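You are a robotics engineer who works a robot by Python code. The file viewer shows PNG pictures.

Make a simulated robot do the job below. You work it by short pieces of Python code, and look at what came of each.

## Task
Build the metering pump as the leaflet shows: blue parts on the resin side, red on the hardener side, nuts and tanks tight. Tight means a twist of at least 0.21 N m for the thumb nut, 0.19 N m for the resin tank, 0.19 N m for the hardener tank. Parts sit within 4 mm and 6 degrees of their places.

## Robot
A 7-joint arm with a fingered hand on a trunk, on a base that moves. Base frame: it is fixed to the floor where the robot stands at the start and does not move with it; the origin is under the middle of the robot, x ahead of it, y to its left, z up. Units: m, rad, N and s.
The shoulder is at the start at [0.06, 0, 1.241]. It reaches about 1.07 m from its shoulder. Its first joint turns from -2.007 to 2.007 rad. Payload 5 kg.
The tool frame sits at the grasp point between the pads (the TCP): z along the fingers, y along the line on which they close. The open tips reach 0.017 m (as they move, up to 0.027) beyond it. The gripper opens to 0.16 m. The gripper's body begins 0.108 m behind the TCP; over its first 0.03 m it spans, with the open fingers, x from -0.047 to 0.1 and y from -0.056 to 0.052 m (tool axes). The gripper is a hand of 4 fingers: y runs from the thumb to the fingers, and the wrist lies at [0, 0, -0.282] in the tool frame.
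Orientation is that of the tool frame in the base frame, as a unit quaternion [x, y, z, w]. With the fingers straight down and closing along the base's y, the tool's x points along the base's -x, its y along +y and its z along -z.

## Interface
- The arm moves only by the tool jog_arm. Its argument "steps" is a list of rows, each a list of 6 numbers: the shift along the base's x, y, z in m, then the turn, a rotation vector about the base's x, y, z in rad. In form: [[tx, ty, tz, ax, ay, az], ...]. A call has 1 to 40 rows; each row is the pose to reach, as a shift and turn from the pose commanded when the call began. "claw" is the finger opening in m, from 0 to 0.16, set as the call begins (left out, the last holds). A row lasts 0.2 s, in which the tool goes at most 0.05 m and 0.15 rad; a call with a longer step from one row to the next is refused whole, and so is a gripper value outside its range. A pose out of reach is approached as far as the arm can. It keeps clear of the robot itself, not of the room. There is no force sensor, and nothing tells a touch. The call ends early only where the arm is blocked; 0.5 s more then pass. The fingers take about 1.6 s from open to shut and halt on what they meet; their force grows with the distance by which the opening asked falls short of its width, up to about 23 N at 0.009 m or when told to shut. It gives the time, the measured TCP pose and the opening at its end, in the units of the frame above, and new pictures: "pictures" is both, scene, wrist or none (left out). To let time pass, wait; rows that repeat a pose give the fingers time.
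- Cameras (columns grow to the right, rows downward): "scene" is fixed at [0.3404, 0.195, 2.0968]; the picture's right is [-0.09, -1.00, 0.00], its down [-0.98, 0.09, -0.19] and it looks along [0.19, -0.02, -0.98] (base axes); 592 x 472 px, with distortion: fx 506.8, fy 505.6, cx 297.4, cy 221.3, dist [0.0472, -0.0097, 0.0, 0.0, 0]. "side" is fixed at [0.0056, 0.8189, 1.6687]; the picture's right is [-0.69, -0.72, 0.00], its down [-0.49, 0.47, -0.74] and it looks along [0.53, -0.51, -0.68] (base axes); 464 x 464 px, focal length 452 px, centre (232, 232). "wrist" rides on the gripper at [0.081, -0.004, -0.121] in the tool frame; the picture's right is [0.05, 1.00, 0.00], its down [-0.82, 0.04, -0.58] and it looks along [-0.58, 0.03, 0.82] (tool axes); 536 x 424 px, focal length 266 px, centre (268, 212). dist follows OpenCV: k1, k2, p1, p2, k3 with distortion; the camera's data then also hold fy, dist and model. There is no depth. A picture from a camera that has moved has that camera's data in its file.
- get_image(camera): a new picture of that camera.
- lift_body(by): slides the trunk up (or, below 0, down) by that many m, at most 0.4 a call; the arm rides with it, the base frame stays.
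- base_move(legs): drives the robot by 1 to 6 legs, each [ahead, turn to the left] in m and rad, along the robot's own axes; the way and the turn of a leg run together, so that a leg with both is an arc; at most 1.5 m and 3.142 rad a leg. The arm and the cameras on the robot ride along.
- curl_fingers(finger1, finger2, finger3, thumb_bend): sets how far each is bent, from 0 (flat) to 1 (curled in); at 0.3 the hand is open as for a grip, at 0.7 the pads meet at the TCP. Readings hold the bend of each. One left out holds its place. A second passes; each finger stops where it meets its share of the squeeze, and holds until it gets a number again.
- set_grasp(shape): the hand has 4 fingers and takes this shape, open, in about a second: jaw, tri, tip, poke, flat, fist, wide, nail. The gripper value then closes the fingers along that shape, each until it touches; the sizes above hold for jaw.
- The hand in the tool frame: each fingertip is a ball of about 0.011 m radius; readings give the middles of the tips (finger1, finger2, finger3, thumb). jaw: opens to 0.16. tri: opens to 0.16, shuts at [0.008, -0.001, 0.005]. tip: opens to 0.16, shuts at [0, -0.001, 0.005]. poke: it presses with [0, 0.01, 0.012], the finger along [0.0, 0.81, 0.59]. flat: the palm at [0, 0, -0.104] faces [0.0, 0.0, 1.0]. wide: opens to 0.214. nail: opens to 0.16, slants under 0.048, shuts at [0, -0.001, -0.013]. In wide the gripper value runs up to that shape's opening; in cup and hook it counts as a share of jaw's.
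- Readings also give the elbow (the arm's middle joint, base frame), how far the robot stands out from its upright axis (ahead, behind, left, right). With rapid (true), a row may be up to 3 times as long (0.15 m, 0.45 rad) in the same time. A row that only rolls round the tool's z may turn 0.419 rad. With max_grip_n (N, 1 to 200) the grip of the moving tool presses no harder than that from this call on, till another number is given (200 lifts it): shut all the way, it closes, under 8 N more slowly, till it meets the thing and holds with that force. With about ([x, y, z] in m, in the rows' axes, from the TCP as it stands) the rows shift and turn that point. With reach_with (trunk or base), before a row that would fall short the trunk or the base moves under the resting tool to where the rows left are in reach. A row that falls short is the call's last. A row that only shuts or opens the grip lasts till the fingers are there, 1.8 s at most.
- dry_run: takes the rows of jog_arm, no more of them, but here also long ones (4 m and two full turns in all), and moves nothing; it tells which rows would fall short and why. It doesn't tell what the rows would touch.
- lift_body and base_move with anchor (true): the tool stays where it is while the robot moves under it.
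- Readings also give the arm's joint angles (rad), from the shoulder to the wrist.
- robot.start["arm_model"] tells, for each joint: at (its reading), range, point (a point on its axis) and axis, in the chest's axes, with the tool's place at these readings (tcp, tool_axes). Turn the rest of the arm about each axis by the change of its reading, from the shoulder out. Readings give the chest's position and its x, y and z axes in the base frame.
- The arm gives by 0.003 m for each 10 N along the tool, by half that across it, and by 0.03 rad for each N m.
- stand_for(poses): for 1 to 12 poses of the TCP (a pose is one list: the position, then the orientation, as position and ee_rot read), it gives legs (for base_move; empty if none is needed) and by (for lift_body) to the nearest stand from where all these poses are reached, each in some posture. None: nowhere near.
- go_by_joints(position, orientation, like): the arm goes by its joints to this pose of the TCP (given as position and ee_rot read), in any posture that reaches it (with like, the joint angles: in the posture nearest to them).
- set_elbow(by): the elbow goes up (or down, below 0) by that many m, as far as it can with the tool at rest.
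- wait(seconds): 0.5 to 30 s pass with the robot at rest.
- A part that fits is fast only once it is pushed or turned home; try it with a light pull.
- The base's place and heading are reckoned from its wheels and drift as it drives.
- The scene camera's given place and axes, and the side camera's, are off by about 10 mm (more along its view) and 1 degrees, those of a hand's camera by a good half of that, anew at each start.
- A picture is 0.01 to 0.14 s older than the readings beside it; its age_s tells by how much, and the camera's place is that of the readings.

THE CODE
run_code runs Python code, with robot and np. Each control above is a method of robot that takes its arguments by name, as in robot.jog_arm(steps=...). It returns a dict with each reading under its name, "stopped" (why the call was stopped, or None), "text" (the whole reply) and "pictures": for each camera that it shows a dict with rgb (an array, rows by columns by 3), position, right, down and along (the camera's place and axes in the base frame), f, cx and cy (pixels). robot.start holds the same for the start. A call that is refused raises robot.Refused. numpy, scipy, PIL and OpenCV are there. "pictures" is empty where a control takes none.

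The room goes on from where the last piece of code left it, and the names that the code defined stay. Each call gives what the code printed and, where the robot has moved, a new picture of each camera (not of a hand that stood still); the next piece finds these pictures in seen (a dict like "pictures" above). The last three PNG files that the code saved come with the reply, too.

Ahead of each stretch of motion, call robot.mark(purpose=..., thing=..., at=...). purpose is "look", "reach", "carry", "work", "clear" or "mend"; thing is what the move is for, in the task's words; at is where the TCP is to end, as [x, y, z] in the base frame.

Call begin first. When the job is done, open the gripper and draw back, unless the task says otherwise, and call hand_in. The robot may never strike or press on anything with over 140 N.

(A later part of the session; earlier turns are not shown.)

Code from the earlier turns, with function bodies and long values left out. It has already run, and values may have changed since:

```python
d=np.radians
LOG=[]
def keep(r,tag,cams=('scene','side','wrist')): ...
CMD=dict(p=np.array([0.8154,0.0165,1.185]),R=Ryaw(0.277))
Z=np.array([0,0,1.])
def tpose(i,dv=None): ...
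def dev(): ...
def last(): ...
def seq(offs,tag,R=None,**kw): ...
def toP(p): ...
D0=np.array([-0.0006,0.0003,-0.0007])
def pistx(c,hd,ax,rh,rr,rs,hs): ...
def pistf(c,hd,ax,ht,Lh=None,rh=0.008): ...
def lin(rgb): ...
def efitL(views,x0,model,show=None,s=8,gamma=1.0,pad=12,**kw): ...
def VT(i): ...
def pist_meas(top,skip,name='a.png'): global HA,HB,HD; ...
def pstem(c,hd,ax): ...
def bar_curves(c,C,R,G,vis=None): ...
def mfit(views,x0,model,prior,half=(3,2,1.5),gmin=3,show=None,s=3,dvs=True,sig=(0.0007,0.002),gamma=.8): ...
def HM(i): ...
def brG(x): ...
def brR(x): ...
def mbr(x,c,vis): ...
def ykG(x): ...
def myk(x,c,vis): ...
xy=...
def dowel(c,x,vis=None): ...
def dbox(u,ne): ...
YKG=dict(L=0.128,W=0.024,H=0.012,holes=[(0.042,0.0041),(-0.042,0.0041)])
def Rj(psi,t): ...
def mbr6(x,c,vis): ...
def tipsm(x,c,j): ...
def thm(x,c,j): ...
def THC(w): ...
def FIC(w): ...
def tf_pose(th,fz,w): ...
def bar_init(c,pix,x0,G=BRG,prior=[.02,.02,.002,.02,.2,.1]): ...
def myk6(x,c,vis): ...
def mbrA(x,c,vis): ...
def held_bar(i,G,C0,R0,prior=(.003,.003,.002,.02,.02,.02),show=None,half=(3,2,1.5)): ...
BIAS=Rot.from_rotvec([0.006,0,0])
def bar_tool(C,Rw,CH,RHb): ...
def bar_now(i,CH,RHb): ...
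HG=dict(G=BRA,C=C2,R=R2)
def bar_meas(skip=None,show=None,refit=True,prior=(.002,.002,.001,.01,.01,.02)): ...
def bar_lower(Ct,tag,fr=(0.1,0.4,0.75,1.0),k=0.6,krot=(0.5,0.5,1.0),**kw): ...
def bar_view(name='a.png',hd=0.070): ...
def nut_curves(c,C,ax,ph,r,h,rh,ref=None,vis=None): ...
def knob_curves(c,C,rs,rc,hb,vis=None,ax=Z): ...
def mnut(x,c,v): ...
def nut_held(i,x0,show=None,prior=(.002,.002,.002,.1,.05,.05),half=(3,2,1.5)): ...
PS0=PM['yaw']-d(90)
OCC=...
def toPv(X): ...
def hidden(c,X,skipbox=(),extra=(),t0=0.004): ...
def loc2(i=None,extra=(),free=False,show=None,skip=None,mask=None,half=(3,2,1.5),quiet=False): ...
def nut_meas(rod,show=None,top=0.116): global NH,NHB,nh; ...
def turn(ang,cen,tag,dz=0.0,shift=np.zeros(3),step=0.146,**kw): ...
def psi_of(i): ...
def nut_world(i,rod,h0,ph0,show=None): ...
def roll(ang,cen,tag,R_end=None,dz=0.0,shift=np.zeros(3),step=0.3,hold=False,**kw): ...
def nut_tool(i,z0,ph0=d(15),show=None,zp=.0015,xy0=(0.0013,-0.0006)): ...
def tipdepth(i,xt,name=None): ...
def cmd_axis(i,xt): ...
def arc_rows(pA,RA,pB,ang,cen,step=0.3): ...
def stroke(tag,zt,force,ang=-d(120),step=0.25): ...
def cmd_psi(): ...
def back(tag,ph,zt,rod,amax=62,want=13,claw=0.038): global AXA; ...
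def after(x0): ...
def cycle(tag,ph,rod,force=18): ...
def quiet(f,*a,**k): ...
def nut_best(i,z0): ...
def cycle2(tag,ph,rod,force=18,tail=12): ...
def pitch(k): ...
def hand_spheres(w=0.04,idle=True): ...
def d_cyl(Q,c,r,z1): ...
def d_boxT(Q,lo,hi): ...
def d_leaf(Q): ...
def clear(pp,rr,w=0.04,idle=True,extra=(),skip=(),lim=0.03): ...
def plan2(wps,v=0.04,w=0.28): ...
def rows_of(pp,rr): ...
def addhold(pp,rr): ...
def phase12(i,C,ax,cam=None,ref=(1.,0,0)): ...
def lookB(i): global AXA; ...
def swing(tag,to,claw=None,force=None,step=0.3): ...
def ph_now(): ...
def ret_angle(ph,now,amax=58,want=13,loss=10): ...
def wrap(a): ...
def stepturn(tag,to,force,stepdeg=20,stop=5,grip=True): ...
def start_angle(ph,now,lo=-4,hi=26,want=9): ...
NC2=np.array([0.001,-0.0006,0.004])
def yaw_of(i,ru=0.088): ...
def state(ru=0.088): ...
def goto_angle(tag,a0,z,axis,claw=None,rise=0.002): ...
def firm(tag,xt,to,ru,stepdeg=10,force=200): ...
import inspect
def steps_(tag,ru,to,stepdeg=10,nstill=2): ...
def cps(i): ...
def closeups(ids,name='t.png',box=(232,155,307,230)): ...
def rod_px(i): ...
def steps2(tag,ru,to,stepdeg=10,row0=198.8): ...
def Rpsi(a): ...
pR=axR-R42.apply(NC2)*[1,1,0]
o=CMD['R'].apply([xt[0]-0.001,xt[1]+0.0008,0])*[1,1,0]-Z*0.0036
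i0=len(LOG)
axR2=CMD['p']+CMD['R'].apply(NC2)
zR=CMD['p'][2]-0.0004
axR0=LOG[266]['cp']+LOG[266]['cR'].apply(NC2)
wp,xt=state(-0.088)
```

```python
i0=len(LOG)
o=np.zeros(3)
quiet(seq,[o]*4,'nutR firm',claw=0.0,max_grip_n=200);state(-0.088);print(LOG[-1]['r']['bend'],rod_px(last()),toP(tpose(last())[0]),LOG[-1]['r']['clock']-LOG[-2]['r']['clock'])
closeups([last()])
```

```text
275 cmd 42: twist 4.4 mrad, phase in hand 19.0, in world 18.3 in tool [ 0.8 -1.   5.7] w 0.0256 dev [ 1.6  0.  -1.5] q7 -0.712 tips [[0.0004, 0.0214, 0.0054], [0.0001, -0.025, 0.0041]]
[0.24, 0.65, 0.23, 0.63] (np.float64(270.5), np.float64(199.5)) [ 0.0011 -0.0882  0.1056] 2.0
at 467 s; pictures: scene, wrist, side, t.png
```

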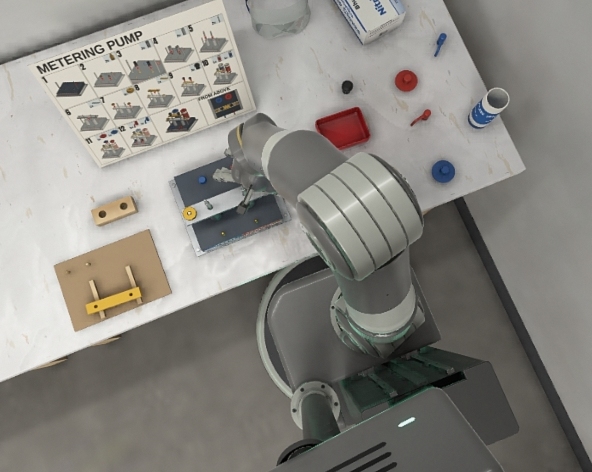

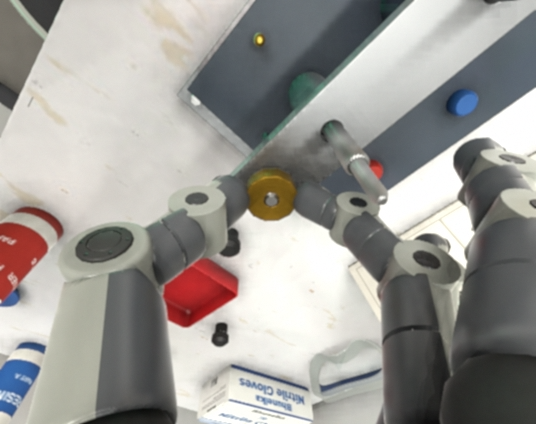

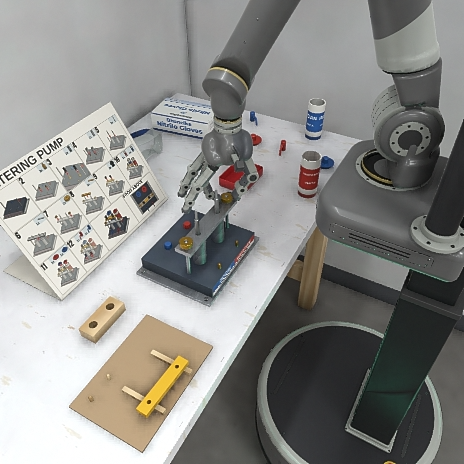

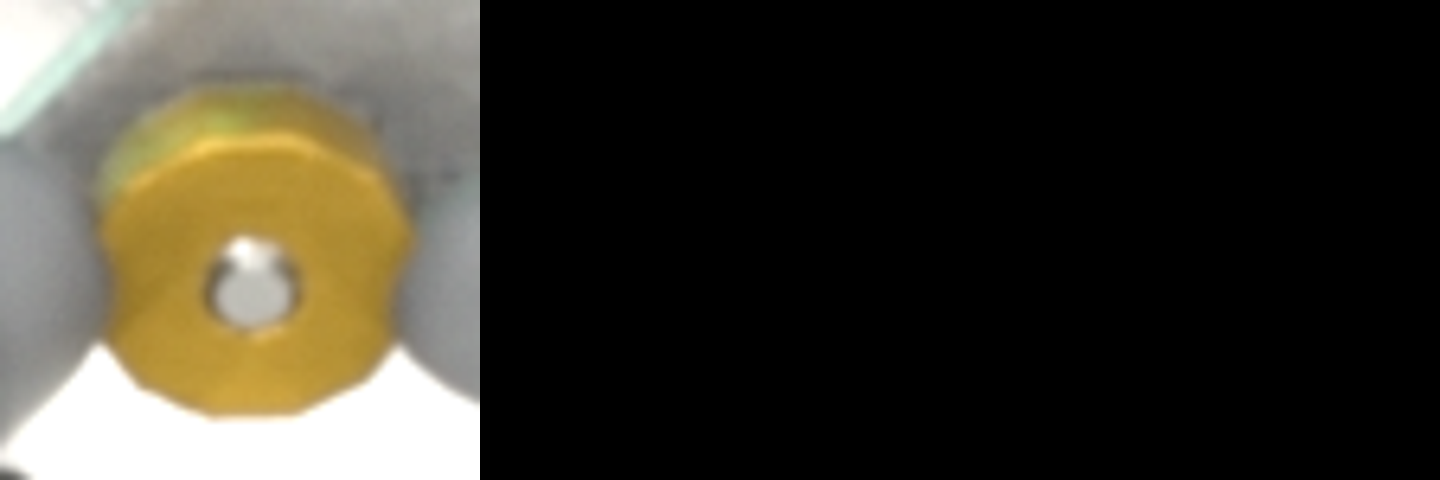

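```python
for i in range(120,len(LOG)):
    e=LOG[i];r=e['r'];t=np.array(r['fingertips'])
    if r['width']<0.034 and r['shape']=='tip':
        print(i,'%-20s'%e['tag'],'psi %4.0f'%(np.degrees(cps(i)-PS0) if 'cR' in e else 0),'w %.1f'%(1000*r['width']),'gap %.1f'%(1000*(t[1,1]-t[3,1])),'z %.1f %.1f'%(1000*t[1,2],1000*t[3,2]),'h %.4f'%toP(e['pos'])[2],r['bend'],'dt %.1f'%(r['clock']-LOG[i-1]['r']['clock']))
```

```text
0.24, 0.64] dt 1.9
173 nutR un2 grip        psi  -58 w 25.2 gap 45.4 z 5.9 3.6 h 0.1086 [0.12, 0.65, 0.12, 0.63] dt 1.3
174 nutR un2             psi   60 w 22.9 gap 33.7 z 4.4 -0.1 h 0.1144 [0.22, 0.69, 0.23, 0.65] dt 2.1
176 nutR un3 grip        psi  -58 w 25.3 gap 44.6 z 5.6 4.8 h 0.1086 [0.13, 0.64, 0.13, 0.64] dt 1.5
177 nutR un3             psi   60 w 24.5 gap 44.5 z 4.9 4.4 h 0.1098 [0.25, 0.65, 0.27, 0.64] dt 2.0
181 nut1 grip            psi -148 w 25.7 gap 46.8 z 6.5 4.3 h -0.0179 [0.12, 0.65, 0.11, 0.63] dt 1.3
182 nut1 lift            psi -148 w 25.2 gap 45.7 z 6.5 3.6 h 0.0051 [0.27, 0.65, 0.26, 0.63] dt 1.3
183 nut over B           psi   57 w 25.2 gap 45.7 z 6.5 3.6 h 0.1308 [0.27, 0.65, 0.27, 0.63] dt 4.1
184 nutB near            psi   57 w 25.2 gap 45.7 z 6.5 3.6 h 0.1232 [0.27, 0.65, 0.27, 0.63] dt 1.0
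185 nutB on              psi   57 w 25.2 gap 45.7 z 6.5 3.6 h 0.1164 [0.27, 0.65, 0.27, 0.63] dt 1.4
186 nutB on2             psi   57 w 25.1 gap 46.4 z 6.5 3.8 h 0.1116 [0.27, 0.65, 0.27, 0.63] dt 1.1
187 nutB turn1           psi  -61 w 25.6 gap 48.0 z 5.6 3.4 h 0.1116 [0.27, 0.65, 0.27, 0.63] dt 2.0
190 nutB 2 grip          psi   58 w 24.9 gap 46.7 z 6.0 3.9 h 0.1071 [0.06, 0.65, 0.06, 0.63] dt 1.1
191 nutB 2               psi  -62 w 24.6 gap 45.5 z 6.0 3.4 h 0.1076 [0.23, 0.65, 0.23, 0.63] dt 2.2
193 nutB 3 grip          psi   58 w 26.1 gap 47.2 z 6.2 4.3 h 0.1068 [0.12, 0.64, 0.12, 0.63] dt 1.3
194 nutB 3               psi  -62 w 24.4 gap 46.8 z 5.9 4.3 h 0.1074 [0.15, 0.65, 0.27, 0.63] dt 2.5
196 nutB 4 grip          psi   58 w 25.3 gap 51.4 z 6.8 3.7 h 0.1093 [0.02, 0.63, 0.01, 0.63] dt 0.7
197 nutB 4               psi  -62 w 24.7 gap 45.0 z 6.6 4.0 h 0.1086 [0.22, 0.65, 0.28, 0.63] dt 2.5
199 nutB 5 grip          psi   58 w 24.2 gap 45.0 z 6.4 4.2 h 0.1109 [0.16, 0.65, 0.15, 0.64] dt 1.4
200 nutB 5               psi  -62 w 24.2 gap 45.0 z 6.4 4.2 h 0.1091 [0.21, 0.65, 0.25, 0.64] dt 2.0
202 nutB 6 grip          psi   58 w 25.9 gap 47.4 z 6.4 4.2 h 0.1084 [0.15, 0.65, 0.23, 0.64] dt 1.9
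203 nutB 6               psi  -62 w 25.3 gap 45.8 z 6.4 5.0 h 0.1093 [0.15, 0.65, 0.24, 0.64] dt 1.9
205 nutB 7 grip          psi   58 w 25.0 gap 46.9 z 5.7 4.2 h 0.1099 [0.12, 0.64, 0.12, 0.64] dt 1.3
206 nutB 7               psi  -62 w 24.9 gap 46.9 z 5.7 4.2 h 0.1085 [0.15, 0.64, 0.27, 0.64] dt 2.0
208 nutB 8 grip          psi   49 w 25.3 gap 50.0 z 6.3 5.1 h 0.1085 [0.04, 0.63, 0.02, 0.64] dt 0.7
209 nutB 8               psi  -62 w 24.8 gap 45.1 z 6.2 4.4 h 0.1078 [0.23, 0.65, 0.24, 0.64] dt 1.9
211 nutB 9 grip          psi   58 w 25.2 gap 46.4 z 6.2 4.1 h 0.1093 [0.11, 0.64, 0.12, 0.64] dt 1.3
212 nutB 9               psi  -62 w 24.8 gap 46.2 z 6.6 4.1 h 0.1086 [0.23, 0.64, 0.18, 0.64] dt 2.1
214 nutB 10 grip         psi   58 w 25.4 gap 50.9 z 6.9 4.3 h 0.1092 [0.03, 0.63, 0.01, 0.64] dt 0.6
215 nutB 10              psi  -50 w 24.2 gap 45.4 z 5.7 4.4 h 0.1079 [0.19, 0.64, 0.22, 0.64] dt 1.8
216 nutB tail            psi  -62 w 24.2 gap 45.4 z 5.7 4.4 h 0.1076 [0.19, 0.65, 0.22, 0.64] dt 1.8
218 nutB 11 grip         psi   58 w 26.4 gap 50.1 z 5.9 3.8 h 0.1097 [0.05, 0.63, 0.01, 0.64] dt 0.6
219 nutB 11              psi  -50 w 24.4 gap 44.9 z 5.1 4.4 h 0.1077 [0.24, 0.65, 0.24, 0.64] dt 1.9
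220 nutB tail            psi  -62 w 24.4 gap 44.9 z 5.1 4.4 h 0.1077 [0.27, 0.65, 0.27, 0.64] dt 0.7
222 nutB 12 grip         psi   42 w 24.2 gap 45.2 z 5.5 4.0 h 0.1081 [0.13, 0.65, 0.12, 0.64] dt 1.5
223 nutB 12              psi  -50 w 23.4 gap 45.2 z 5.5 4.0 h 0.1090 [0.27, 0.65, 0.27, 0.64] dt 1.7
224 nutB tail            psi  -62 w 23.4 gap 45.2 z 5.5 4.0 h 0.1089 [0.27, 0.65, 0.27, 0.64] dt 0.7
226 nutB 13 grip         psi   58 w 24.9 gap 45.6 z 6.2 3.6 h 0.1075 [0.15, 0.65, 0.15, 0.64] dt 1.5
227 nutB 13 step         psi   38 w 24.5 gap 45.6 z 6.2 3.6 h 0.1086 [0.27, 0.65, 0.27, 0.64] dt 1.0
228 nutB 13 step         psi   18 w 24.0 gap 45.6 z 6.2 3.6 h 0.1082 [0.27, 0.64, 0.27, 0.64] dt 1.0
229 nutB 13 step         psi   -2 w 23.7 gap 45.6 z 6.2 3.6 h 0.1101 [0.27, 0.64, 0.27, 0.64] dt 1.7
230 nutB 13 step         psi  -22 w 22.3 gap 43.5 z 5.6 3.2 h 0.1119 [0.27, 0.65, 0.27, 0.64] dt 1.0
231 nutB 13 step         psi  -42 w 18.8 gap 29.6 z 3.9 1.3 h 0.1151 [0.26, 0.69, 0.26, 0.66] dt 0.9
232 nutB open            psi  -42 w 27.7 gap 40.0 z 5.0 -0.1 h 0.1149 [0.11, 0.65, 0.11, 0.64] dt 0.6
234 nutB firm            psi   20 w 24.2 gap 48.8 z 6.3 3.7 h 0.1047 [0.01, 0.63, 0.01, 0.66] dt 1.1
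235 nutB tighten         psi   12 w 22.3 gap 38.8 z 4.1 2.9 h 0.1058 [0.11, 0.66, 0.14, 0.65] dt 0.7
236 nutB tighten         psi    4 w 22.3 gap 38.8 z 4.1 2.9 h 0.1057 [0.25, 0.67, 0.19, 0.65] dt 0.7
237 nutB tighten         psi   -4 w 22.3 gap 38.8 z 4.1 2.9 h 0.1057 [0.28, 0.67, 0.19, 0.65] dt 0.6
238 nutB tighten         psi  -12 w 22.4 gap 38.8 z 4.1 2.9 h 0.1054 [0.28, 0.67, 0.19, 0.65] dt 0.5
239 nutB tighten         psi  -20 w 23.6 gap 38.8 z 4.1 2.9 h 0.1066 [0.28, 0.66, 0.19, 0.65] dt 0.6
242 nutB firm            psi   38 w 16.7 gap 38.6 z 7.2 3.1 h 0.1074 [0.18, 0.67, 0.21, 0.64] dt 2.9
243 nutB tighten         psi   28 w 16.7 gap 38.6 z 7.2 3.1 h 0.1074 [0.19, 0.67, 0.27, 0.64] dt 0.6
244 nutB tighten         psi   18 w 16.7 gap 38.6 z 7.2 3.1 h 0.1075 [0.19, 0.67, 0.27, 0.64] dt 0.7
245 nutB tighten         psi    8 w 16.7 gap 38.6 z 7.2 3.1 h 0.1069 [0.19, 0.67, 0.27, 0.64] dt 0.6
246 nutB tighten         psi   -2 w 16.7 gap 38.6 z 7.2 3.1 h 0.1069 [0.19, 0.67, 0.27, 0.64] dt 0.5
247 nutB tighten         psi  -12 w 16.8 gap 40.4 z 7.2 2.9 h 0.1073 [0.19, 0.67, 0.27, 0.64] dt 0.5
248 nutB tighten         psi  -24 w 16.8 gap 40.4 z 7.2 2.9 h 0.1070 [0.19, 0.67, 0.27, 0.63] dt 1.1
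249 nutB tighten         psi  -36 w 17.1 gap 40.4 z 7.2 2.9 h 0.1071 [0.19, 0.67, 0.27, 0.63] dt 0.7
250 nutB tighten         psi  -48 w 16.7 gap 36.7 z 5.9 1.6 h 0.1060 [0.19, 0.68, 0.27, 0.63] dt 0.8
252 nutB test grip       psi   18 w 30.9 gap 52.5 z 6.5 4.9 h 0.1060 [0.02, 0.63, 0.01, 0.62] dt 0.7
253 nutB tighten         psi    8 w 25.3 gap 46.7 z 6.0 4.2 h 0.1069 [0.09, 0.65, 0.09, 0.63] dt 0.7
254 nutB tighten         psi   -2 w 25.2 gap 46.7 z 6.0 4.2 h 0.1069 [0.22, 0.65, 0.2, 0.63] dt 0.7
255 nutB firm            psi   -2 w 25.0 gap 45.9 z 6.0 2.9 h 0.1066 [0.27, 0.65, 0.25, 0.63] dt 1.1
256 nutB tighten         psi  -12 w 25.0 gap 45.9 z 6.0 2.9 h 0.1064 [0.27, 0.65, 0.27, 0.63] dt 0.6
257 nutB tighten         psi  -22 w 25.0 gap 45.3 z 6.0 4.0 h 0.1057 [0.27, 0.65, 0.27, 0.63] dt 0.6
258 nutB tighten         psi  -32 w 23.3 gap 39.9 z 4.7 2.1 h 0.1062 [0.27, 0.67, 0.27, 0.64] dt 0.8
260 nutB firm            psi   48 w 20.8 gap 38.3 z 4.6 2.6 h 0.1070 [0.14, 0.67, 0.15, 0.64] dt 1.9
261 nutB tighten         psi   38 w 20.8 gap 38.3 z 4.6 2.6 h 0.1060 [0.2, 0.67, 0.23, 0.64] dt 0.7
262 nutB tighten         psi   28 w 20.8 gap 40.3 z 5.7 3.7 h 0.1060 [0.22, 0.67, 0.26, 0.64] dt 0.6
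263 nutB tighten         psi   18 w 20.5 gap 39.1 z 5.7 2.6 h 0.1066 [0.23, 0.67, 0.27, 0.64] dt 0.6
265 nutR firm            psi   40 w 26.2 gap 45.4 z 5.0 3.3 h 0.1069 [0.23, 0.65, 0.24, 0.63] dt 2.4
266 nutR tighten         psi   30 w 25.9 gap 44.4 z 5.0 3.8 h 0.1077 [0.26, 0.65, 0.27, 0.63] dt 0.6
267 nutR tighten         psi   20 w 25.7 gap 44.4 z 5.0 3.8 h 0.1079 [0.26, 0.65, 0.27, 0.63] dt 0.7
268 nutR tighten         psi   10 w 25.7 gap 44.4 z 5.0 3.8 h 0.1077 [0.26, 0.65, 0.27, 0.63] dt 0.6
269 nutR tighten         psi    0 w 26.0 gap 44.4 z 5.0 3.8 h 0.1081 [0.26, 0.65, 0.27, 0.63] dt 0.5
270 nutR tighten         psi  -12 w 26.0 gap 44.4 z 5.0 3.8 h 0.1081 [0.26, 0.65, 0.27, 0.63] dt 0.8
271 nutR tighten         psi  -25 w 26.0 gap 46.4 z 5.4 3.8 h 0.1081 [0.26, 0.65, 0.27, 0.63] dt 0.7
272 nutR tighten         psi  -37 w 24.7 gap 42.6 z 5.9 3.7 h 0.1085 [0.26, 0.66, 0.27, 0.64] dt 0.7
273 nutR tighten         psi  -50 w 23.0 gap 30.5 z 4.2 0.9 h 0.1128 [0.26, 0.68, 0.27, 0.66] dt 0.8
275 nutR firm            psi   42 w 25.6 gap 46.4 z 5.4 4.1 h 0.1053 [0.24, 0.65, 0.23, 0.63] dt 2.0
at 467 s; pictures: none, as the robot has not moved
```

```python
r=robot.curl_fingers(finger2=0.75,thumb_bend=0.75);e=keep(r,'nutR curl',('scene','side','wrist'));e['cp']=CMD['p'].copy();e['cR']=CMD['R']
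print(r['text']);state(-0.088);print(rod_px(last()));closeups([last()-1,last()])
```

```text
# 276 nutR curl pos [0.6269 0.2392 1.0035] w 0.1073 stopped None
clock: 467.5
position: [0.6269, 0.2392, 1.0035]
ee_rot: [0.265, 0.964, 0.015, 0.004]
width: 0.1073
shape: fingers
bend: [0.27, 0.63, 0.26, 0.66]
fingertips: [[0.0304, 0.0949, 0.005], [-0.0002, 0.0245, 0.006], [-0.0299, 0.0947, 0.0042], [0.0003, -0.0232, 0.0058]]
joint angles: [-0.367, 0.215, -0.112, 2.428, -0.058, 0.552, -0.71]
elbow: [0.426, 0.1235, 1.6112]
trunk travel left (down, up): [-0.85, 0.14]
robot x, y, heading: [0.2707, 0.0389, 0.275]
stands out: [0.505, 0.302, 0.345, 0.345]
chest position: [0.2706, 0.0376, 1.2416]
chest axes: [[0.9617, 0.2739, 0.0003], [-0.2739, 0.9617, 0.0003], [-0.0002, -0.0004, 1.0]]
   276 cmd 42: twist 2.2 mrad, phase in hand 19.6, in world 18.8 in tool [1.1 0.8 6.5] w 0.1073 dev [ 0.6 -1.6 -0.2] q7 -0.71 tips [[-0.0002, 0.0245, 0.006], [0.0003, -0.0232, 0.0058]]
(np.float64(274.5), np.float64(197.5))
at 468 s; pictures: scene, wrist, side, t.png
```

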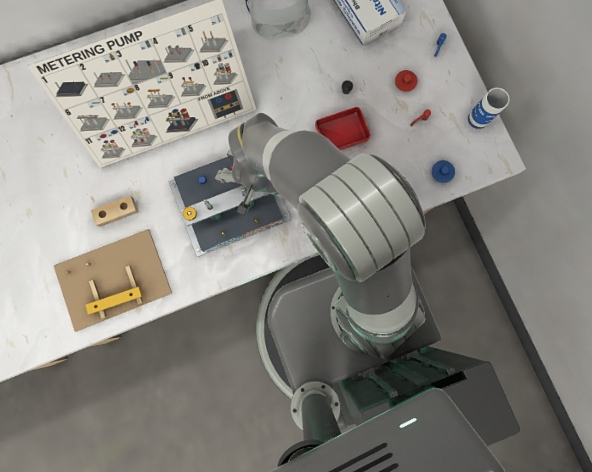

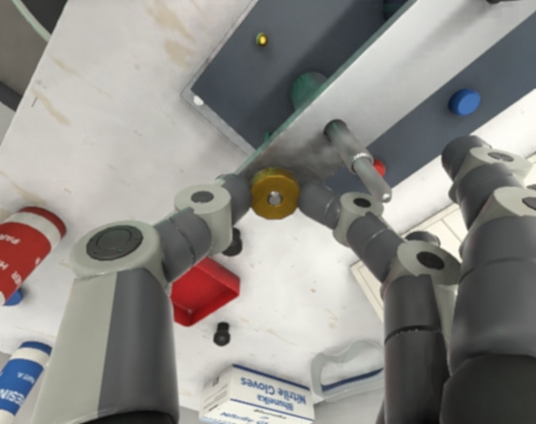

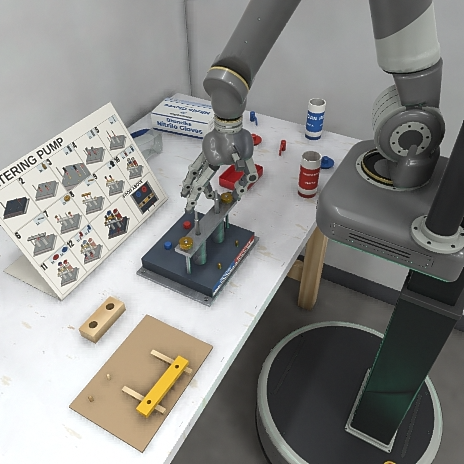

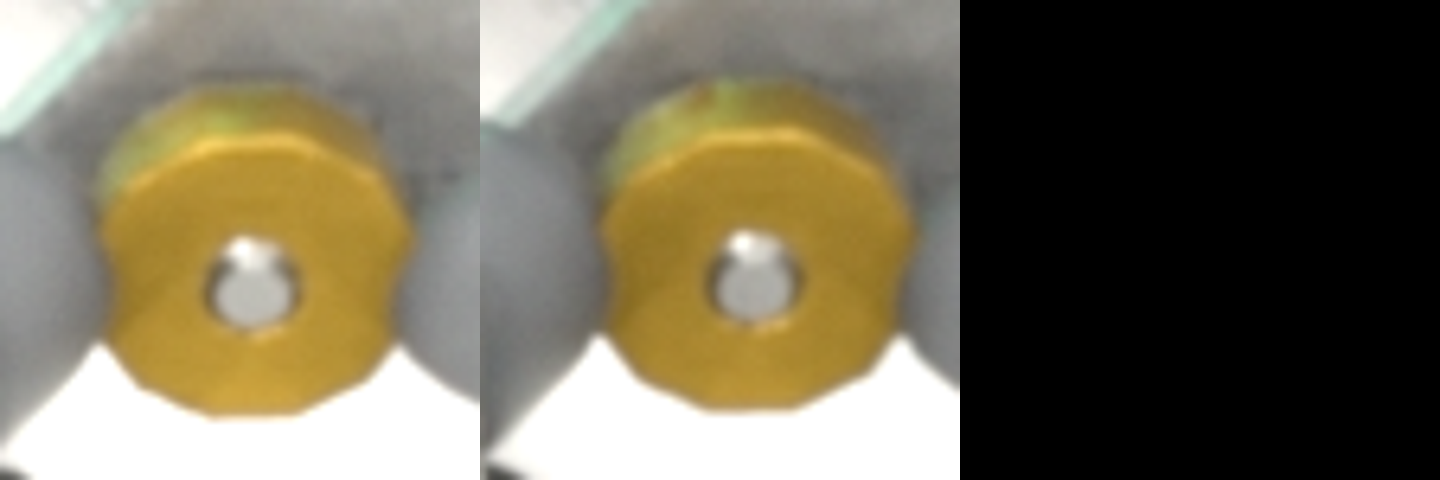

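```python
i0=last()
for k in range(2):
    quiet(turn,-d(10),NC2,'nutR tighten',step=0.2);state(-0.088);print(rod_px(last()),LOG[-1]['r']['bend'])
closeups(range(i0,len(LOG)))
```

```text
277 cmd 32: twist 5.4 mrad, phase in hand 29.2, in world 18.6 in tool [2.2 0.9 7.2] w 0.1074 dev [ 1.1 -2.1  0.4] q7 -0.55 tips [[-0.0002, 0.0245, 0.006], [-0.001, -0.0234, 0.0069]]
(np.float64(274.5), np.float64(195.5)) [0.27, 0.64, 0.26, 0.66]
   278 cmd 22: twist -0.1 mrad, phase in hand 9.5, in world 18.6 in tool [0.8 0.6 7.3] w 0.1072 dev [ 0.2 -1.2 -0.4] q7 -0.367 tips [[-0.0003, 0.0231, 0.006], [-0.001, -0.0234, 0.0069]]
(np.float64(273.5), np.float64(197.5)) [0.27, 0.64, 0.26, 0.66]
at 469 s; pictures: scene, wrist, side, t.png
```

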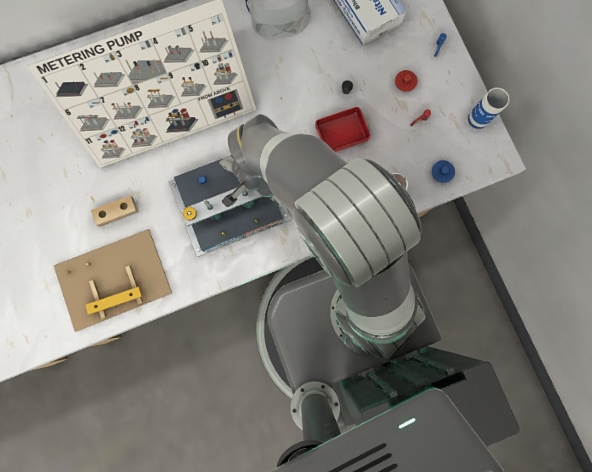

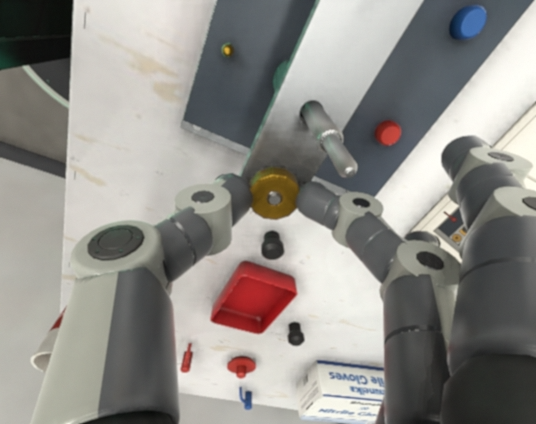

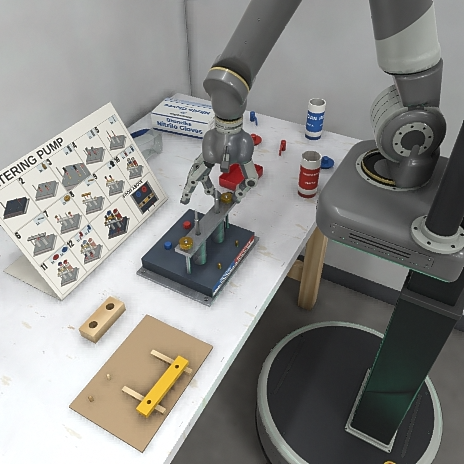

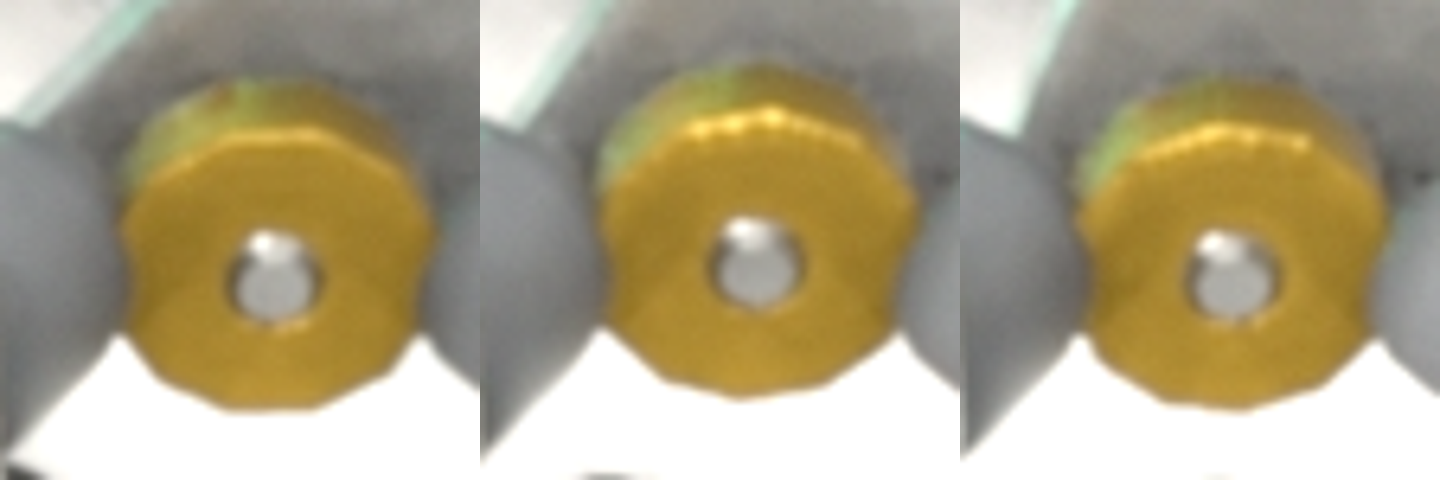

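```python
for i in range(0,150):
    e=LOG[i];r=e['r'] if 'r' in e else None
    if r is None or 'fingertips' not in r: continue
    t=np.array(r['fingertips']);tg=e['tag']
    if any(k in tg for k in ('grip','lift','close','firm','shut','squeeze')):
        print(i,'%-22s'%tg,r.get('shape'),'w %.1f'%(1000*r['width']),'gap %.1f'%(1000*(t[1,1]-t[3,1])),r['bend'],'dt %.1f'%(r['clock']-LOG[i-1]['r']['clock']))
```

```text
8 grip v2                tip w 14.8 gap 37.0 [0.02, 0.66, 0.01, 0.67] dt 0.7
13 grip v2                tip w 12.8 gap 34.5 [0.08, 0.68, 0.06, 0.67] dt 1.1
14 lift v2                tip w 13.1 gap 32.8 [0.26, 0.68, 0.27, 0.67] dt 1.2
21 grip v1                tip w 13.0 gap 33.9 [0.06, 0.68, 0.06, 0.66] dt 0.9
22 lift v1                tip w 12.6 gap 33.9 [0.23, 0.68, 0.23, 0.66] dt 1.1
28 grip s1                tip w 11.2 gap 32.9 [0.07, 0.68, 0.09, 0.67] dt 1.1
29 lift s1                tip w 8.8 gap 32.9 [0.25, 0.68, 0.25, 0.68] dt 1.1
36 grip s2                tip w 11.0 gap 31.5 [0.09, 0.68, 0.07, 0.67] dt 1.1
37 lift s2                tip w 8.7 gap 32.9 [0.27, 0.68, 0.25, 0.67] dt 1.1
44 grip barrel            tip w 26.1 gap 50.5 [0.03, 0.63, 0.02, 0.64] dt 1.1
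45 lift barrel            tip w 26.1 gap 47.5 [0.24, 0.64, 0.22, 0.64] dt 1.3
53 grip barrel            tip w 27.2 gap 50.6 [0.18, 0.64, 0.19, 0.63] dt 1.7
54 lift barrel            tip w 26.7 gap 48.3 [0.26, 0.64, 0.27, 0.63] dt 1.3
61 grip q1                tip w 7.0 gap 28.8 [0.05, 0.69, 0.05, 0.67] dt 1.1
62 lift q1                tip w 6.9 gap 28.1 [0.24, 0.7, 0.24, 0.67] dt 1.5
72 p2 grip                tip w 5.8 gap 27.9 [0.11, 0.69, 0.12, 0.68] dt 1.3
73 p2 lift                tip w 6.1 gap 27.9 [0.27, 0.69, 0.27, 0.68] dt 1.4
90 bridge grip            jaw w 35.9 gap 61.8 [0.61, 0.61, 0.61, 0.6] dt 0.9
91 bridge lift            jaw w 37.5 gap 58.5 [0.62, 0.62, 0.62, 0.6] dt 1.2
101 nut2 grip              tip w 24.2 gap 48.3 [0.13, 0.64, 0.16, 0.63] dt 1.5
102 nut2 lift              tip w 23.4 gap 46.9 [0.27, 0.64, 0.19, 0.64] dt 1.3
112 nutR 2 grip            tip w 24.6 gap 46.7 [0.12, 0.64, 0.11, 0.64] dt 1.3
116 nutR 3 grip            tip w 24.1 gap 45.7 [0.12, 0.65, 0.11, 0.64] dt 1.3
119 nutR 4 grip            tip w 24.3 gap 46.4 [0.24, 0.65, 0.25, 0.63] dt 2.0
122 nutR 5 grip            tip w 22.0 gap 45.8 [0.11, 0.64, 0.13, 0.64] dt 1.3
125 nutR 6 grip            tip w 22.1 gap 48.0 [0.02, 0.63, 0.02, 0.64] dt 0.7
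128 nutR 7 grip            tip w 23.0 gap 50.2 [0.01, 0.63, 0.01, 0.64] dt 0.7
132 nutR 8 grip            tip w 22.3 gap 45.5 [0.06, 0.65, 0.07, 0.64] dt 1.1
136 nutR 9 grip            tip w 25.8 gap 47.7 [0.15, 0.65, 0.16, 0.63] dt 1.5
140 nutR 10 grip           tip w 24.4 gap 45.4 [0.04, 0.65, 0.05, 0.63] dt 1.1
144 nutR 11 grip           tip w 24.8 gap 49.4 [0.02, 0.63, 0.01, 0.64] dt 0.7
148 nutR 12 grip           tip w 25.5 gap 51.5 [0.03, 0.63, 0.01, 0.64] dt 0.7
at 469 s; pictures: none, as the robot has not moved
```

```python
i0=len(LOG)
quiet(seq,[np.zeros(3)]*4,'nutR firm',claw=0.0,max_grip_n=200);state(-0.088);print(LOG[-1]['r']['bend'],LOG[-1]['r']['shape'],rod_px(last()),toP(tpose(last())[0]),LOG[-1]['r']['clock']-LOG[-2]['r']['clock'])
def micro(tag,ru,n,deg=3,row0=198.5):
    for k in range(n):
        u_,v_=rod_px(last());sh=CMD['R'].apply([np.clip((row0-v_)/1450,-0.001,0.001)*(abs(row0-v_)>1.2),0,0])*[1,1,0]
        quiet(turn,-d(deg),NC2,tag+' tighten',step=d(deg)/2+1e-4,shift=sh);state(ru);u_,v_=rod_px(last())
        if dev()[2]>0.0025 or abs(v_-row0)>5: print('stop',v_);break
micro('nutR',-0.088,7)
```

```text
279 cmd 22: twist -0.6 mrad, phase in hand 9.8, in world 18.8 in tool [0.8 1.2 6.8] w 0.0207 dev [-0.3 -1.5 -0.6] q7 -0.368 tips [[-0.0003, 0.0231, 0.006], [-0.001, -0.0213, 0.0056]]
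[0.21, 0.64, 0.22, 0.66] tip (np.float64(274.5), np.float64(197.5)) [-0.0014 -0.0894  0.1065] 1.0
   280 cmd 19: twist 6.5 mrad, phase in hand 12.5, in world 19.0 in tool [0.4 1.3 7.1] w 0.0207 dev [-0.6 -1.1 -0.7] q7 -0.309 tips [[-0.0003, 0.0231, 0.006], [-0.001, -0.0213, 0.0056]]
   281 cmd 16: twist 10.3 mrad, phase in hand 14.2, in world 17.8 in tool [0.3 1.3 7. ] w 0.0207 dev [-0.9 -1.1 -0.4] q7 -0.264 tips [[-0.0003, 0.0231, 0.006], [-0.001, -0.0213, 0.0056]]
   282 cmd 13: twist 10.1 mrad, phase in hand 16.6, in world 17.2 in tool [0.7 1.1 7.1] w 0.0207 dev [-0.5 -0.9 -0.2] q7 -0.199 tips [[-0.0003, 0.0231, 0.006], [-0.001, -0.0213, 0.0056]]
   283 cmd 10: twist 10.3 mrad, phase in hand 22.3, in world 19.9 in tool [1.1 1.3 7.3] w 0.0207 dev [-0.5 -1.3 -0.1] q7 -0.161 tips [[-0.0003, 0.0231, 0.006], [-0.001, -0.0213, 0.0056]]
   284 cmd 7: twist 15.8 mrad, phase in hand 20.5, in world 15.4 in tool [1.2 1.2 7.1] w 0.0208 dev [-0.4 -1.3 -0.3] q7 -0.115 tips [[-0.0003, 0.0231, 0.006], [-0.001, -0.0213, 0.0056]]
   285 cmd 4: twist 15.2 mrad, phase in hand 21.3, in world 13.2 in tool [1.3 1.3 6.9] w 0.0208 dev [-0.5 -1.3 -0.4] q7 -0.059 tips [[-0.0003, 0.0231, 0.006], [-0.001, -0.0213, 0.0056]]
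   286 cmd 1: twist 12.2 mrad, phase in hand 21.6, in world 10.4 in tool [1.3 1.2 6.6] w 0.0208 dev [-0.7 -1.1 -0.3] q7 -0.002 tips [[-0.0003, 0.0231, 0.006], [-0.001, -0.0213, 0.0056]]
at 475 s; pictures: scene, wrist, side
```

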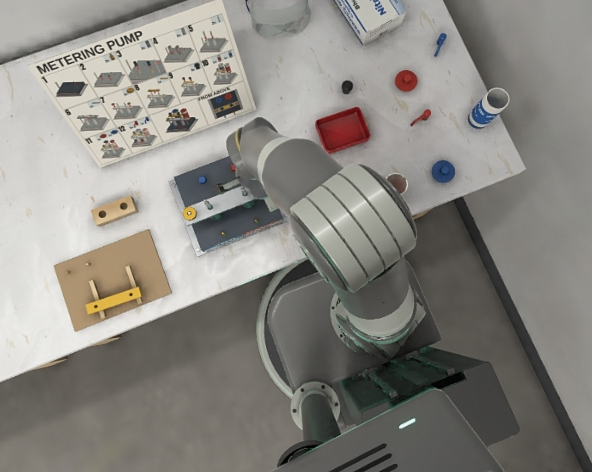

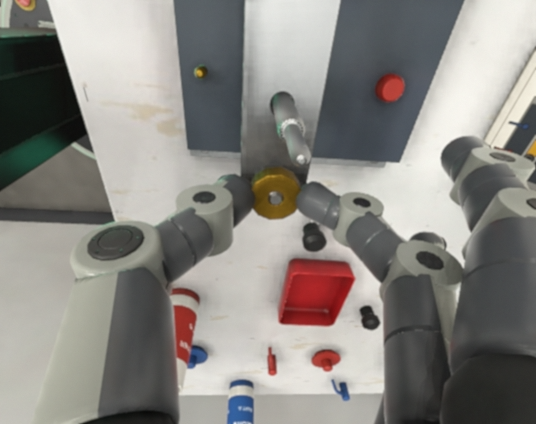

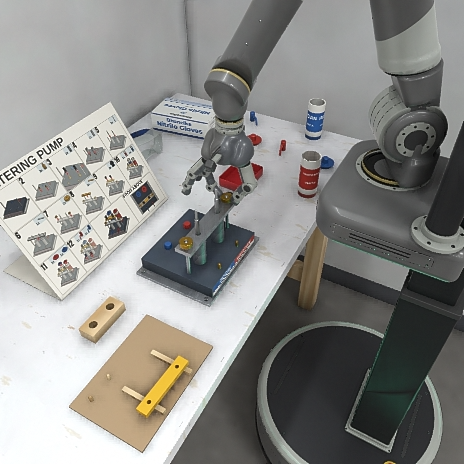

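```python
micro('nutR',-0.088,4,deg=4)
```

```text
287 cmd -3: twist 14.0 mrad, phase in hand 21.6, in world 6.4 in tool [1.1 1.2 6.9] w 0.0208 dev [-0.9 -0.9 -0.6] q7 0.068 tips [[-0.0003, 0.0231, 0.006], [-0.001, -0.0213, 0.0056]]
   288 cmd -7: twist 14.9 mrad, phase in hand 21.3, in world 2.2 in tool [1.1 1.2 6.7] w 0.0208 dev [-0.8 -0.8 -0.6] q7 0.136 tips [[-0.0003, 0.0231, 0.006], [-0.001, -0.0213, 0.0056]]
   289 cmd -11: twist 13.7 mrad, phase in hand 22.9, in world 29.7 in tool [1.  1.2 7. ] w 0.0208 dev [-0.7 -0.4 -0.2] q7 0.202 tips [[-0.0003, 0.0231, 0.006], [-0.001, -0.0213, 0.0056]]
   290 cmd -15: twist 17.8 mrad, phase in hand 22.7, in world 25.8 in tool [1.4 1.3 6.3] w 0.0208 dev [-0.6 -0.5 -0.6] q7 0.264 tips [[-0.0003, 0.0231, 0.006], [-0.001, -0.0213, 0.0056]]
at 478 s; pictures: scene, wrist, side
```

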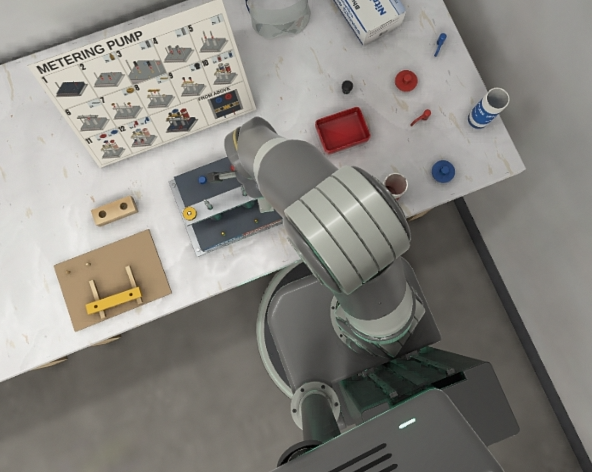

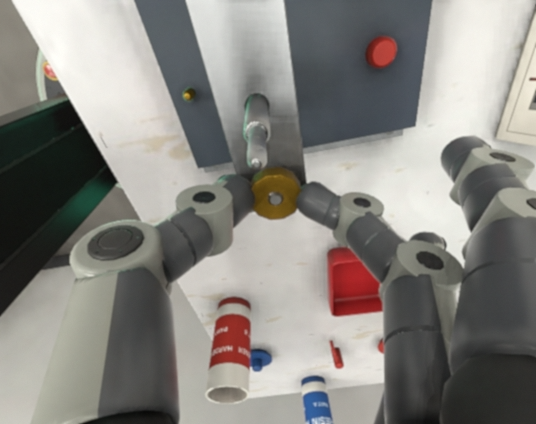

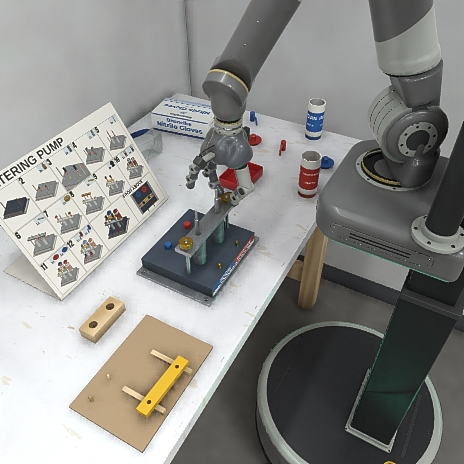

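```python
robot.mark(purpose='clear',thing='first thumb nut',at=[float(x) for x in CMD['p']+Z*0.08])
quiet(seq,[np.zeros(3)]*3,'nutR open',claw=0.05);state(-0.088)
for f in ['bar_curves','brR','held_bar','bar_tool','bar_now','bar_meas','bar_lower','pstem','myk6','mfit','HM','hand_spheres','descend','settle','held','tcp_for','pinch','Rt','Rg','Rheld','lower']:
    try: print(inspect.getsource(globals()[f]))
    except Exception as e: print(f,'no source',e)
print(YKG,xy,HG,BIAS,D0,OCC)
```

```text
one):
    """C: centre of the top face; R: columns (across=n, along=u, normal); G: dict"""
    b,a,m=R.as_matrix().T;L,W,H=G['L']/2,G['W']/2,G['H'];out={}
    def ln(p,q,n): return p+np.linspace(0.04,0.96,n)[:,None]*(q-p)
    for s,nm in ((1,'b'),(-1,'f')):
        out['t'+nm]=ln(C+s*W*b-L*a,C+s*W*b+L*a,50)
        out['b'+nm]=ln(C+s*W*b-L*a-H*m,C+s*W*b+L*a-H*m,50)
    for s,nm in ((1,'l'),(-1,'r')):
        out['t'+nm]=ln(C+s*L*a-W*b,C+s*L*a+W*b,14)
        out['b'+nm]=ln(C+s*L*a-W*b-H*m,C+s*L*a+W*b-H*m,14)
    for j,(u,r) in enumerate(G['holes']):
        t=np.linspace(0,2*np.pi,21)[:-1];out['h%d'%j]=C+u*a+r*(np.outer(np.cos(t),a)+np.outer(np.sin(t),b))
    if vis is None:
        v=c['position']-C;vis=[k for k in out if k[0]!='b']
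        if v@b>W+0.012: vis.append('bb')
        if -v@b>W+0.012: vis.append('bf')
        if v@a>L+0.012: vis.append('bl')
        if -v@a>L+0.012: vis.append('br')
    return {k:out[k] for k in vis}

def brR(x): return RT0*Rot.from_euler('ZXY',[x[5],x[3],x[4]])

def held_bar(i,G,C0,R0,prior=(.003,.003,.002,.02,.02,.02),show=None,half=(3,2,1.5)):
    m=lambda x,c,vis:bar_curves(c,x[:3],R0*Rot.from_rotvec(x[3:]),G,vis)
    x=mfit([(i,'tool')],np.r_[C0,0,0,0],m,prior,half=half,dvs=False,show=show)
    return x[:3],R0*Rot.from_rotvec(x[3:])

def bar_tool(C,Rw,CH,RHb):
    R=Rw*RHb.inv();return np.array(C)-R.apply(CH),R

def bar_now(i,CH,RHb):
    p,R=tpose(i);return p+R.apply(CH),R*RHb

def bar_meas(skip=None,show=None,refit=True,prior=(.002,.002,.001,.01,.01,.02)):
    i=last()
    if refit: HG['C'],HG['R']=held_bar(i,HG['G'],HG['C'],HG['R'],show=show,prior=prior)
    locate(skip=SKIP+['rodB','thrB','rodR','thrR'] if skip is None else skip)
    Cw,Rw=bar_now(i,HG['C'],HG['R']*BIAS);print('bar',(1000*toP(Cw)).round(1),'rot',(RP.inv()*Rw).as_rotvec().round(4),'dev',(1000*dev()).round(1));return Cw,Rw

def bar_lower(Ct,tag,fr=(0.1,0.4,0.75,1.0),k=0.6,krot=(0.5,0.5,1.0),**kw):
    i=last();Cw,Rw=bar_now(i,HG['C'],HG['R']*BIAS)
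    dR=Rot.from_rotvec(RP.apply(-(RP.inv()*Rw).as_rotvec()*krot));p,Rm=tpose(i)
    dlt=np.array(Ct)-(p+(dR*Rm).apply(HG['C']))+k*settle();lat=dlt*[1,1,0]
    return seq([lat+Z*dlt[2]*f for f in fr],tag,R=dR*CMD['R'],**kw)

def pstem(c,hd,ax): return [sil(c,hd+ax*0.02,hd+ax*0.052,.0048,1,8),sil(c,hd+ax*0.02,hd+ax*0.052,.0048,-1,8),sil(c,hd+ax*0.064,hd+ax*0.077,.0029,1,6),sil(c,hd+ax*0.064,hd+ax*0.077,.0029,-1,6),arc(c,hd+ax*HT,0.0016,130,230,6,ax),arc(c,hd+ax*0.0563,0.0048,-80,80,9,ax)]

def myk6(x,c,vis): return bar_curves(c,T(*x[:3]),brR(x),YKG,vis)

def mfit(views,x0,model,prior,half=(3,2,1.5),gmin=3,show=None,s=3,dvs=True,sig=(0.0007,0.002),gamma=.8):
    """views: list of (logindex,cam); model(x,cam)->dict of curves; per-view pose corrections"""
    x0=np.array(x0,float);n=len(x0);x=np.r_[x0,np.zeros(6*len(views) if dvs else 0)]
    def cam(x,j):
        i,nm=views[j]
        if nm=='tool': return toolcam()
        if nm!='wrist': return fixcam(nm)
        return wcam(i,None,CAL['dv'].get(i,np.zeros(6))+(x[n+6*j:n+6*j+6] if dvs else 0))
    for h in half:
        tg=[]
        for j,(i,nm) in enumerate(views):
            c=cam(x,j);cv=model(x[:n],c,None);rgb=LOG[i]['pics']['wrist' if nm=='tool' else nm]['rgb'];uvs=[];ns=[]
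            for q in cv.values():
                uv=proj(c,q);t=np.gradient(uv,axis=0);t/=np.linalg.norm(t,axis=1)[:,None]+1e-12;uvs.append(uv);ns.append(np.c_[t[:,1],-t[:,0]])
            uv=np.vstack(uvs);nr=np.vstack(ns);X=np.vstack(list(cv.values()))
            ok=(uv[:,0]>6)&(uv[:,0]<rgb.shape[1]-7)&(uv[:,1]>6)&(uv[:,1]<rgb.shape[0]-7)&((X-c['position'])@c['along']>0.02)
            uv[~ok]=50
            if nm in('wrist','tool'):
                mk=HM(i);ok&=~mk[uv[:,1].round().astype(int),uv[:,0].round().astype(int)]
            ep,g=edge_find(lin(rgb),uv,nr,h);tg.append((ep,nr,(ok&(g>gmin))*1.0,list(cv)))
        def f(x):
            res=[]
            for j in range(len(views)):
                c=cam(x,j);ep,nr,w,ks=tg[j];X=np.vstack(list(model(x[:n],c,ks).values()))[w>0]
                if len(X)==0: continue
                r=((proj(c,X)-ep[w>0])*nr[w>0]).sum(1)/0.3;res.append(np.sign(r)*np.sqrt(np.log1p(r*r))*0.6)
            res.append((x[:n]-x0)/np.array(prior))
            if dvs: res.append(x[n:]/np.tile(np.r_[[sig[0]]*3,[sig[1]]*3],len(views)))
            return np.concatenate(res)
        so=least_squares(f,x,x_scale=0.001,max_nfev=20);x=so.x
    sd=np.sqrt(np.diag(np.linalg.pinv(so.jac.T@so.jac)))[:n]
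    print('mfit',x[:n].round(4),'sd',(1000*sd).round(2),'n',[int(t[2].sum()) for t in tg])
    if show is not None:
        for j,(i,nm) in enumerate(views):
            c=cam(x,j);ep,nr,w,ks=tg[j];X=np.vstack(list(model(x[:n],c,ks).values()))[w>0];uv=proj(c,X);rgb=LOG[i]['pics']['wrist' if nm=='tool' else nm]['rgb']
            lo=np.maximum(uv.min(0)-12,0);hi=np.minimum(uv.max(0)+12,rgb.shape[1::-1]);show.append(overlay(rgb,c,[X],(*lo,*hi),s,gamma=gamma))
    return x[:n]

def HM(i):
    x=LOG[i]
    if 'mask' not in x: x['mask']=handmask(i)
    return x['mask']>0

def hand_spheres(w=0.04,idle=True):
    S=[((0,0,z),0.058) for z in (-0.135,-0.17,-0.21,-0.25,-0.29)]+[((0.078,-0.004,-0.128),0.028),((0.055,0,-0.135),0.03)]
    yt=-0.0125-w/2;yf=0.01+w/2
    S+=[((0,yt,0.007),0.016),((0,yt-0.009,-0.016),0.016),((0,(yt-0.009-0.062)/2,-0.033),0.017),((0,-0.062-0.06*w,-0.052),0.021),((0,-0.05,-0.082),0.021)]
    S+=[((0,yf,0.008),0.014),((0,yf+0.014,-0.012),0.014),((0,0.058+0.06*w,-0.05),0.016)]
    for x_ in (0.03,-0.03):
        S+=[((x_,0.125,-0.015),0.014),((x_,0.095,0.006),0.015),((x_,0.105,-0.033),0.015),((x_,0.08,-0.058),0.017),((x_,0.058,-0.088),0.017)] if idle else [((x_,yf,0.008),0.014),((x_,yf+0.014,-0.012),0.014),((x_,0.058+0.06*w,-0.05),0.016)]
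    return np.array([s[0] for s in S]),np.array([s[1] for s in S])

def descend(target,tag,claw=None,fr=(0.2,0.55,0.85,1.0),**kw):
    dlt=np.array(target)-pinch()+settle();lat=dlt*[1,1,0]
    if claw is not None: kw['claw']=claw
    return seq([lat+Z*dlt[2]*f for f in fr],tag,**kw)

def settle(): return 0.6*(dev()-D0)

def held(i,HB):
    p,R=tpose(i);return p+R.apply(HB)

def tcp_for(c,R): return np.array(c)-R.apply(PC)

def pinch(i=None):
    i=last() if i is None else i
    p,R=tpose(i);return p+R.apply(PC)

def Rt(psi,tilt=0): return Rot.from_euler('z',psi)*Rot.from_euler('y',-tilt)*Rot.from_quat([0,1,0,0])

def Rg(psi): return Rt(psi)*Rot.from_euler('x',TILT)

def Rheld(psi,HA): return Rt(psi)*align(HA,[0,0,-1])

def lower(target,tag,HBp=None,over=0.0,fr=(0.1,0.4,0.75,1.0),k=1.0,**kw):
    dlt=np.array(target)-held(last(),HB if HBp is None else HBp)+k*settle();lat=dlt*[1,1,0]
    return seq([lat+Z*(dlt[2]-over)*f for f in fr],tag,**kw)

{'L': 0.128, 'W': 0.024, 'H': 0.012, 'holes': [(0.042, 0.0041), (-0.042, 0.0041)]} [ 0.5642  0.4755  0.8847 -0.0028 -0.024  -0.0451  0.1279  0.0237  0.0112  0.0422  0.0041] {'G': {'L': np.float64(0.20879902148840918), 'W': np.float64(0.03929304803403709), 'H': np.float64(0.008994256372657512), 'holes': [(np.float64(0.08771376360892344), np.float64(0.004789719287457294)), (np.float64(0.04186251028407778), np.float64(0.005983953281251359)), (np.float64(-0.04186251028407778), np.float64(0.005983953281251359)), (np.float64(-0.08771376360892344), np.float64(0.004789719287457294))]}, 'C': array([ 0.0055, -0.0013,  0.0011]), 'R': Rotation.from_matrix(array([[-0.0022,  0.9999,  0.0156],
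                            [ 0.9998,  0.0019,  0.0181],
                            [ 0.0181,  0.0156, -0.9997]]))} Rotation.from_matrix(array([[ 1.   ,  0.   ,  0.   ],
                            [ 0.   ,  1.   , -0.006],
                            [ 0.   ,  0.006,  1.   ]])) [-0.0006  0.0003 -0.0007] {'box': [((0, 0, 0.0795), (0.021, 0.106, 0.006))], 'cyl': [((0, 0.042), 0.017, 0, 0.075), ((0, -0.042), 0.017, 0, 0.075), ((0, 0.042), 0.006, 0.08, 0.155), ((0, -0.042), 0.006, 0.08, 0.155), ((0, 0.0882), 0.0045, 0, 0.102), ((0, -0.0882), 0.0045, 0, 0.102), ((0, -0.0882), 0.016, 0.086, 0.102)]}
at 480 s; pictures: scene, wrist, side
```

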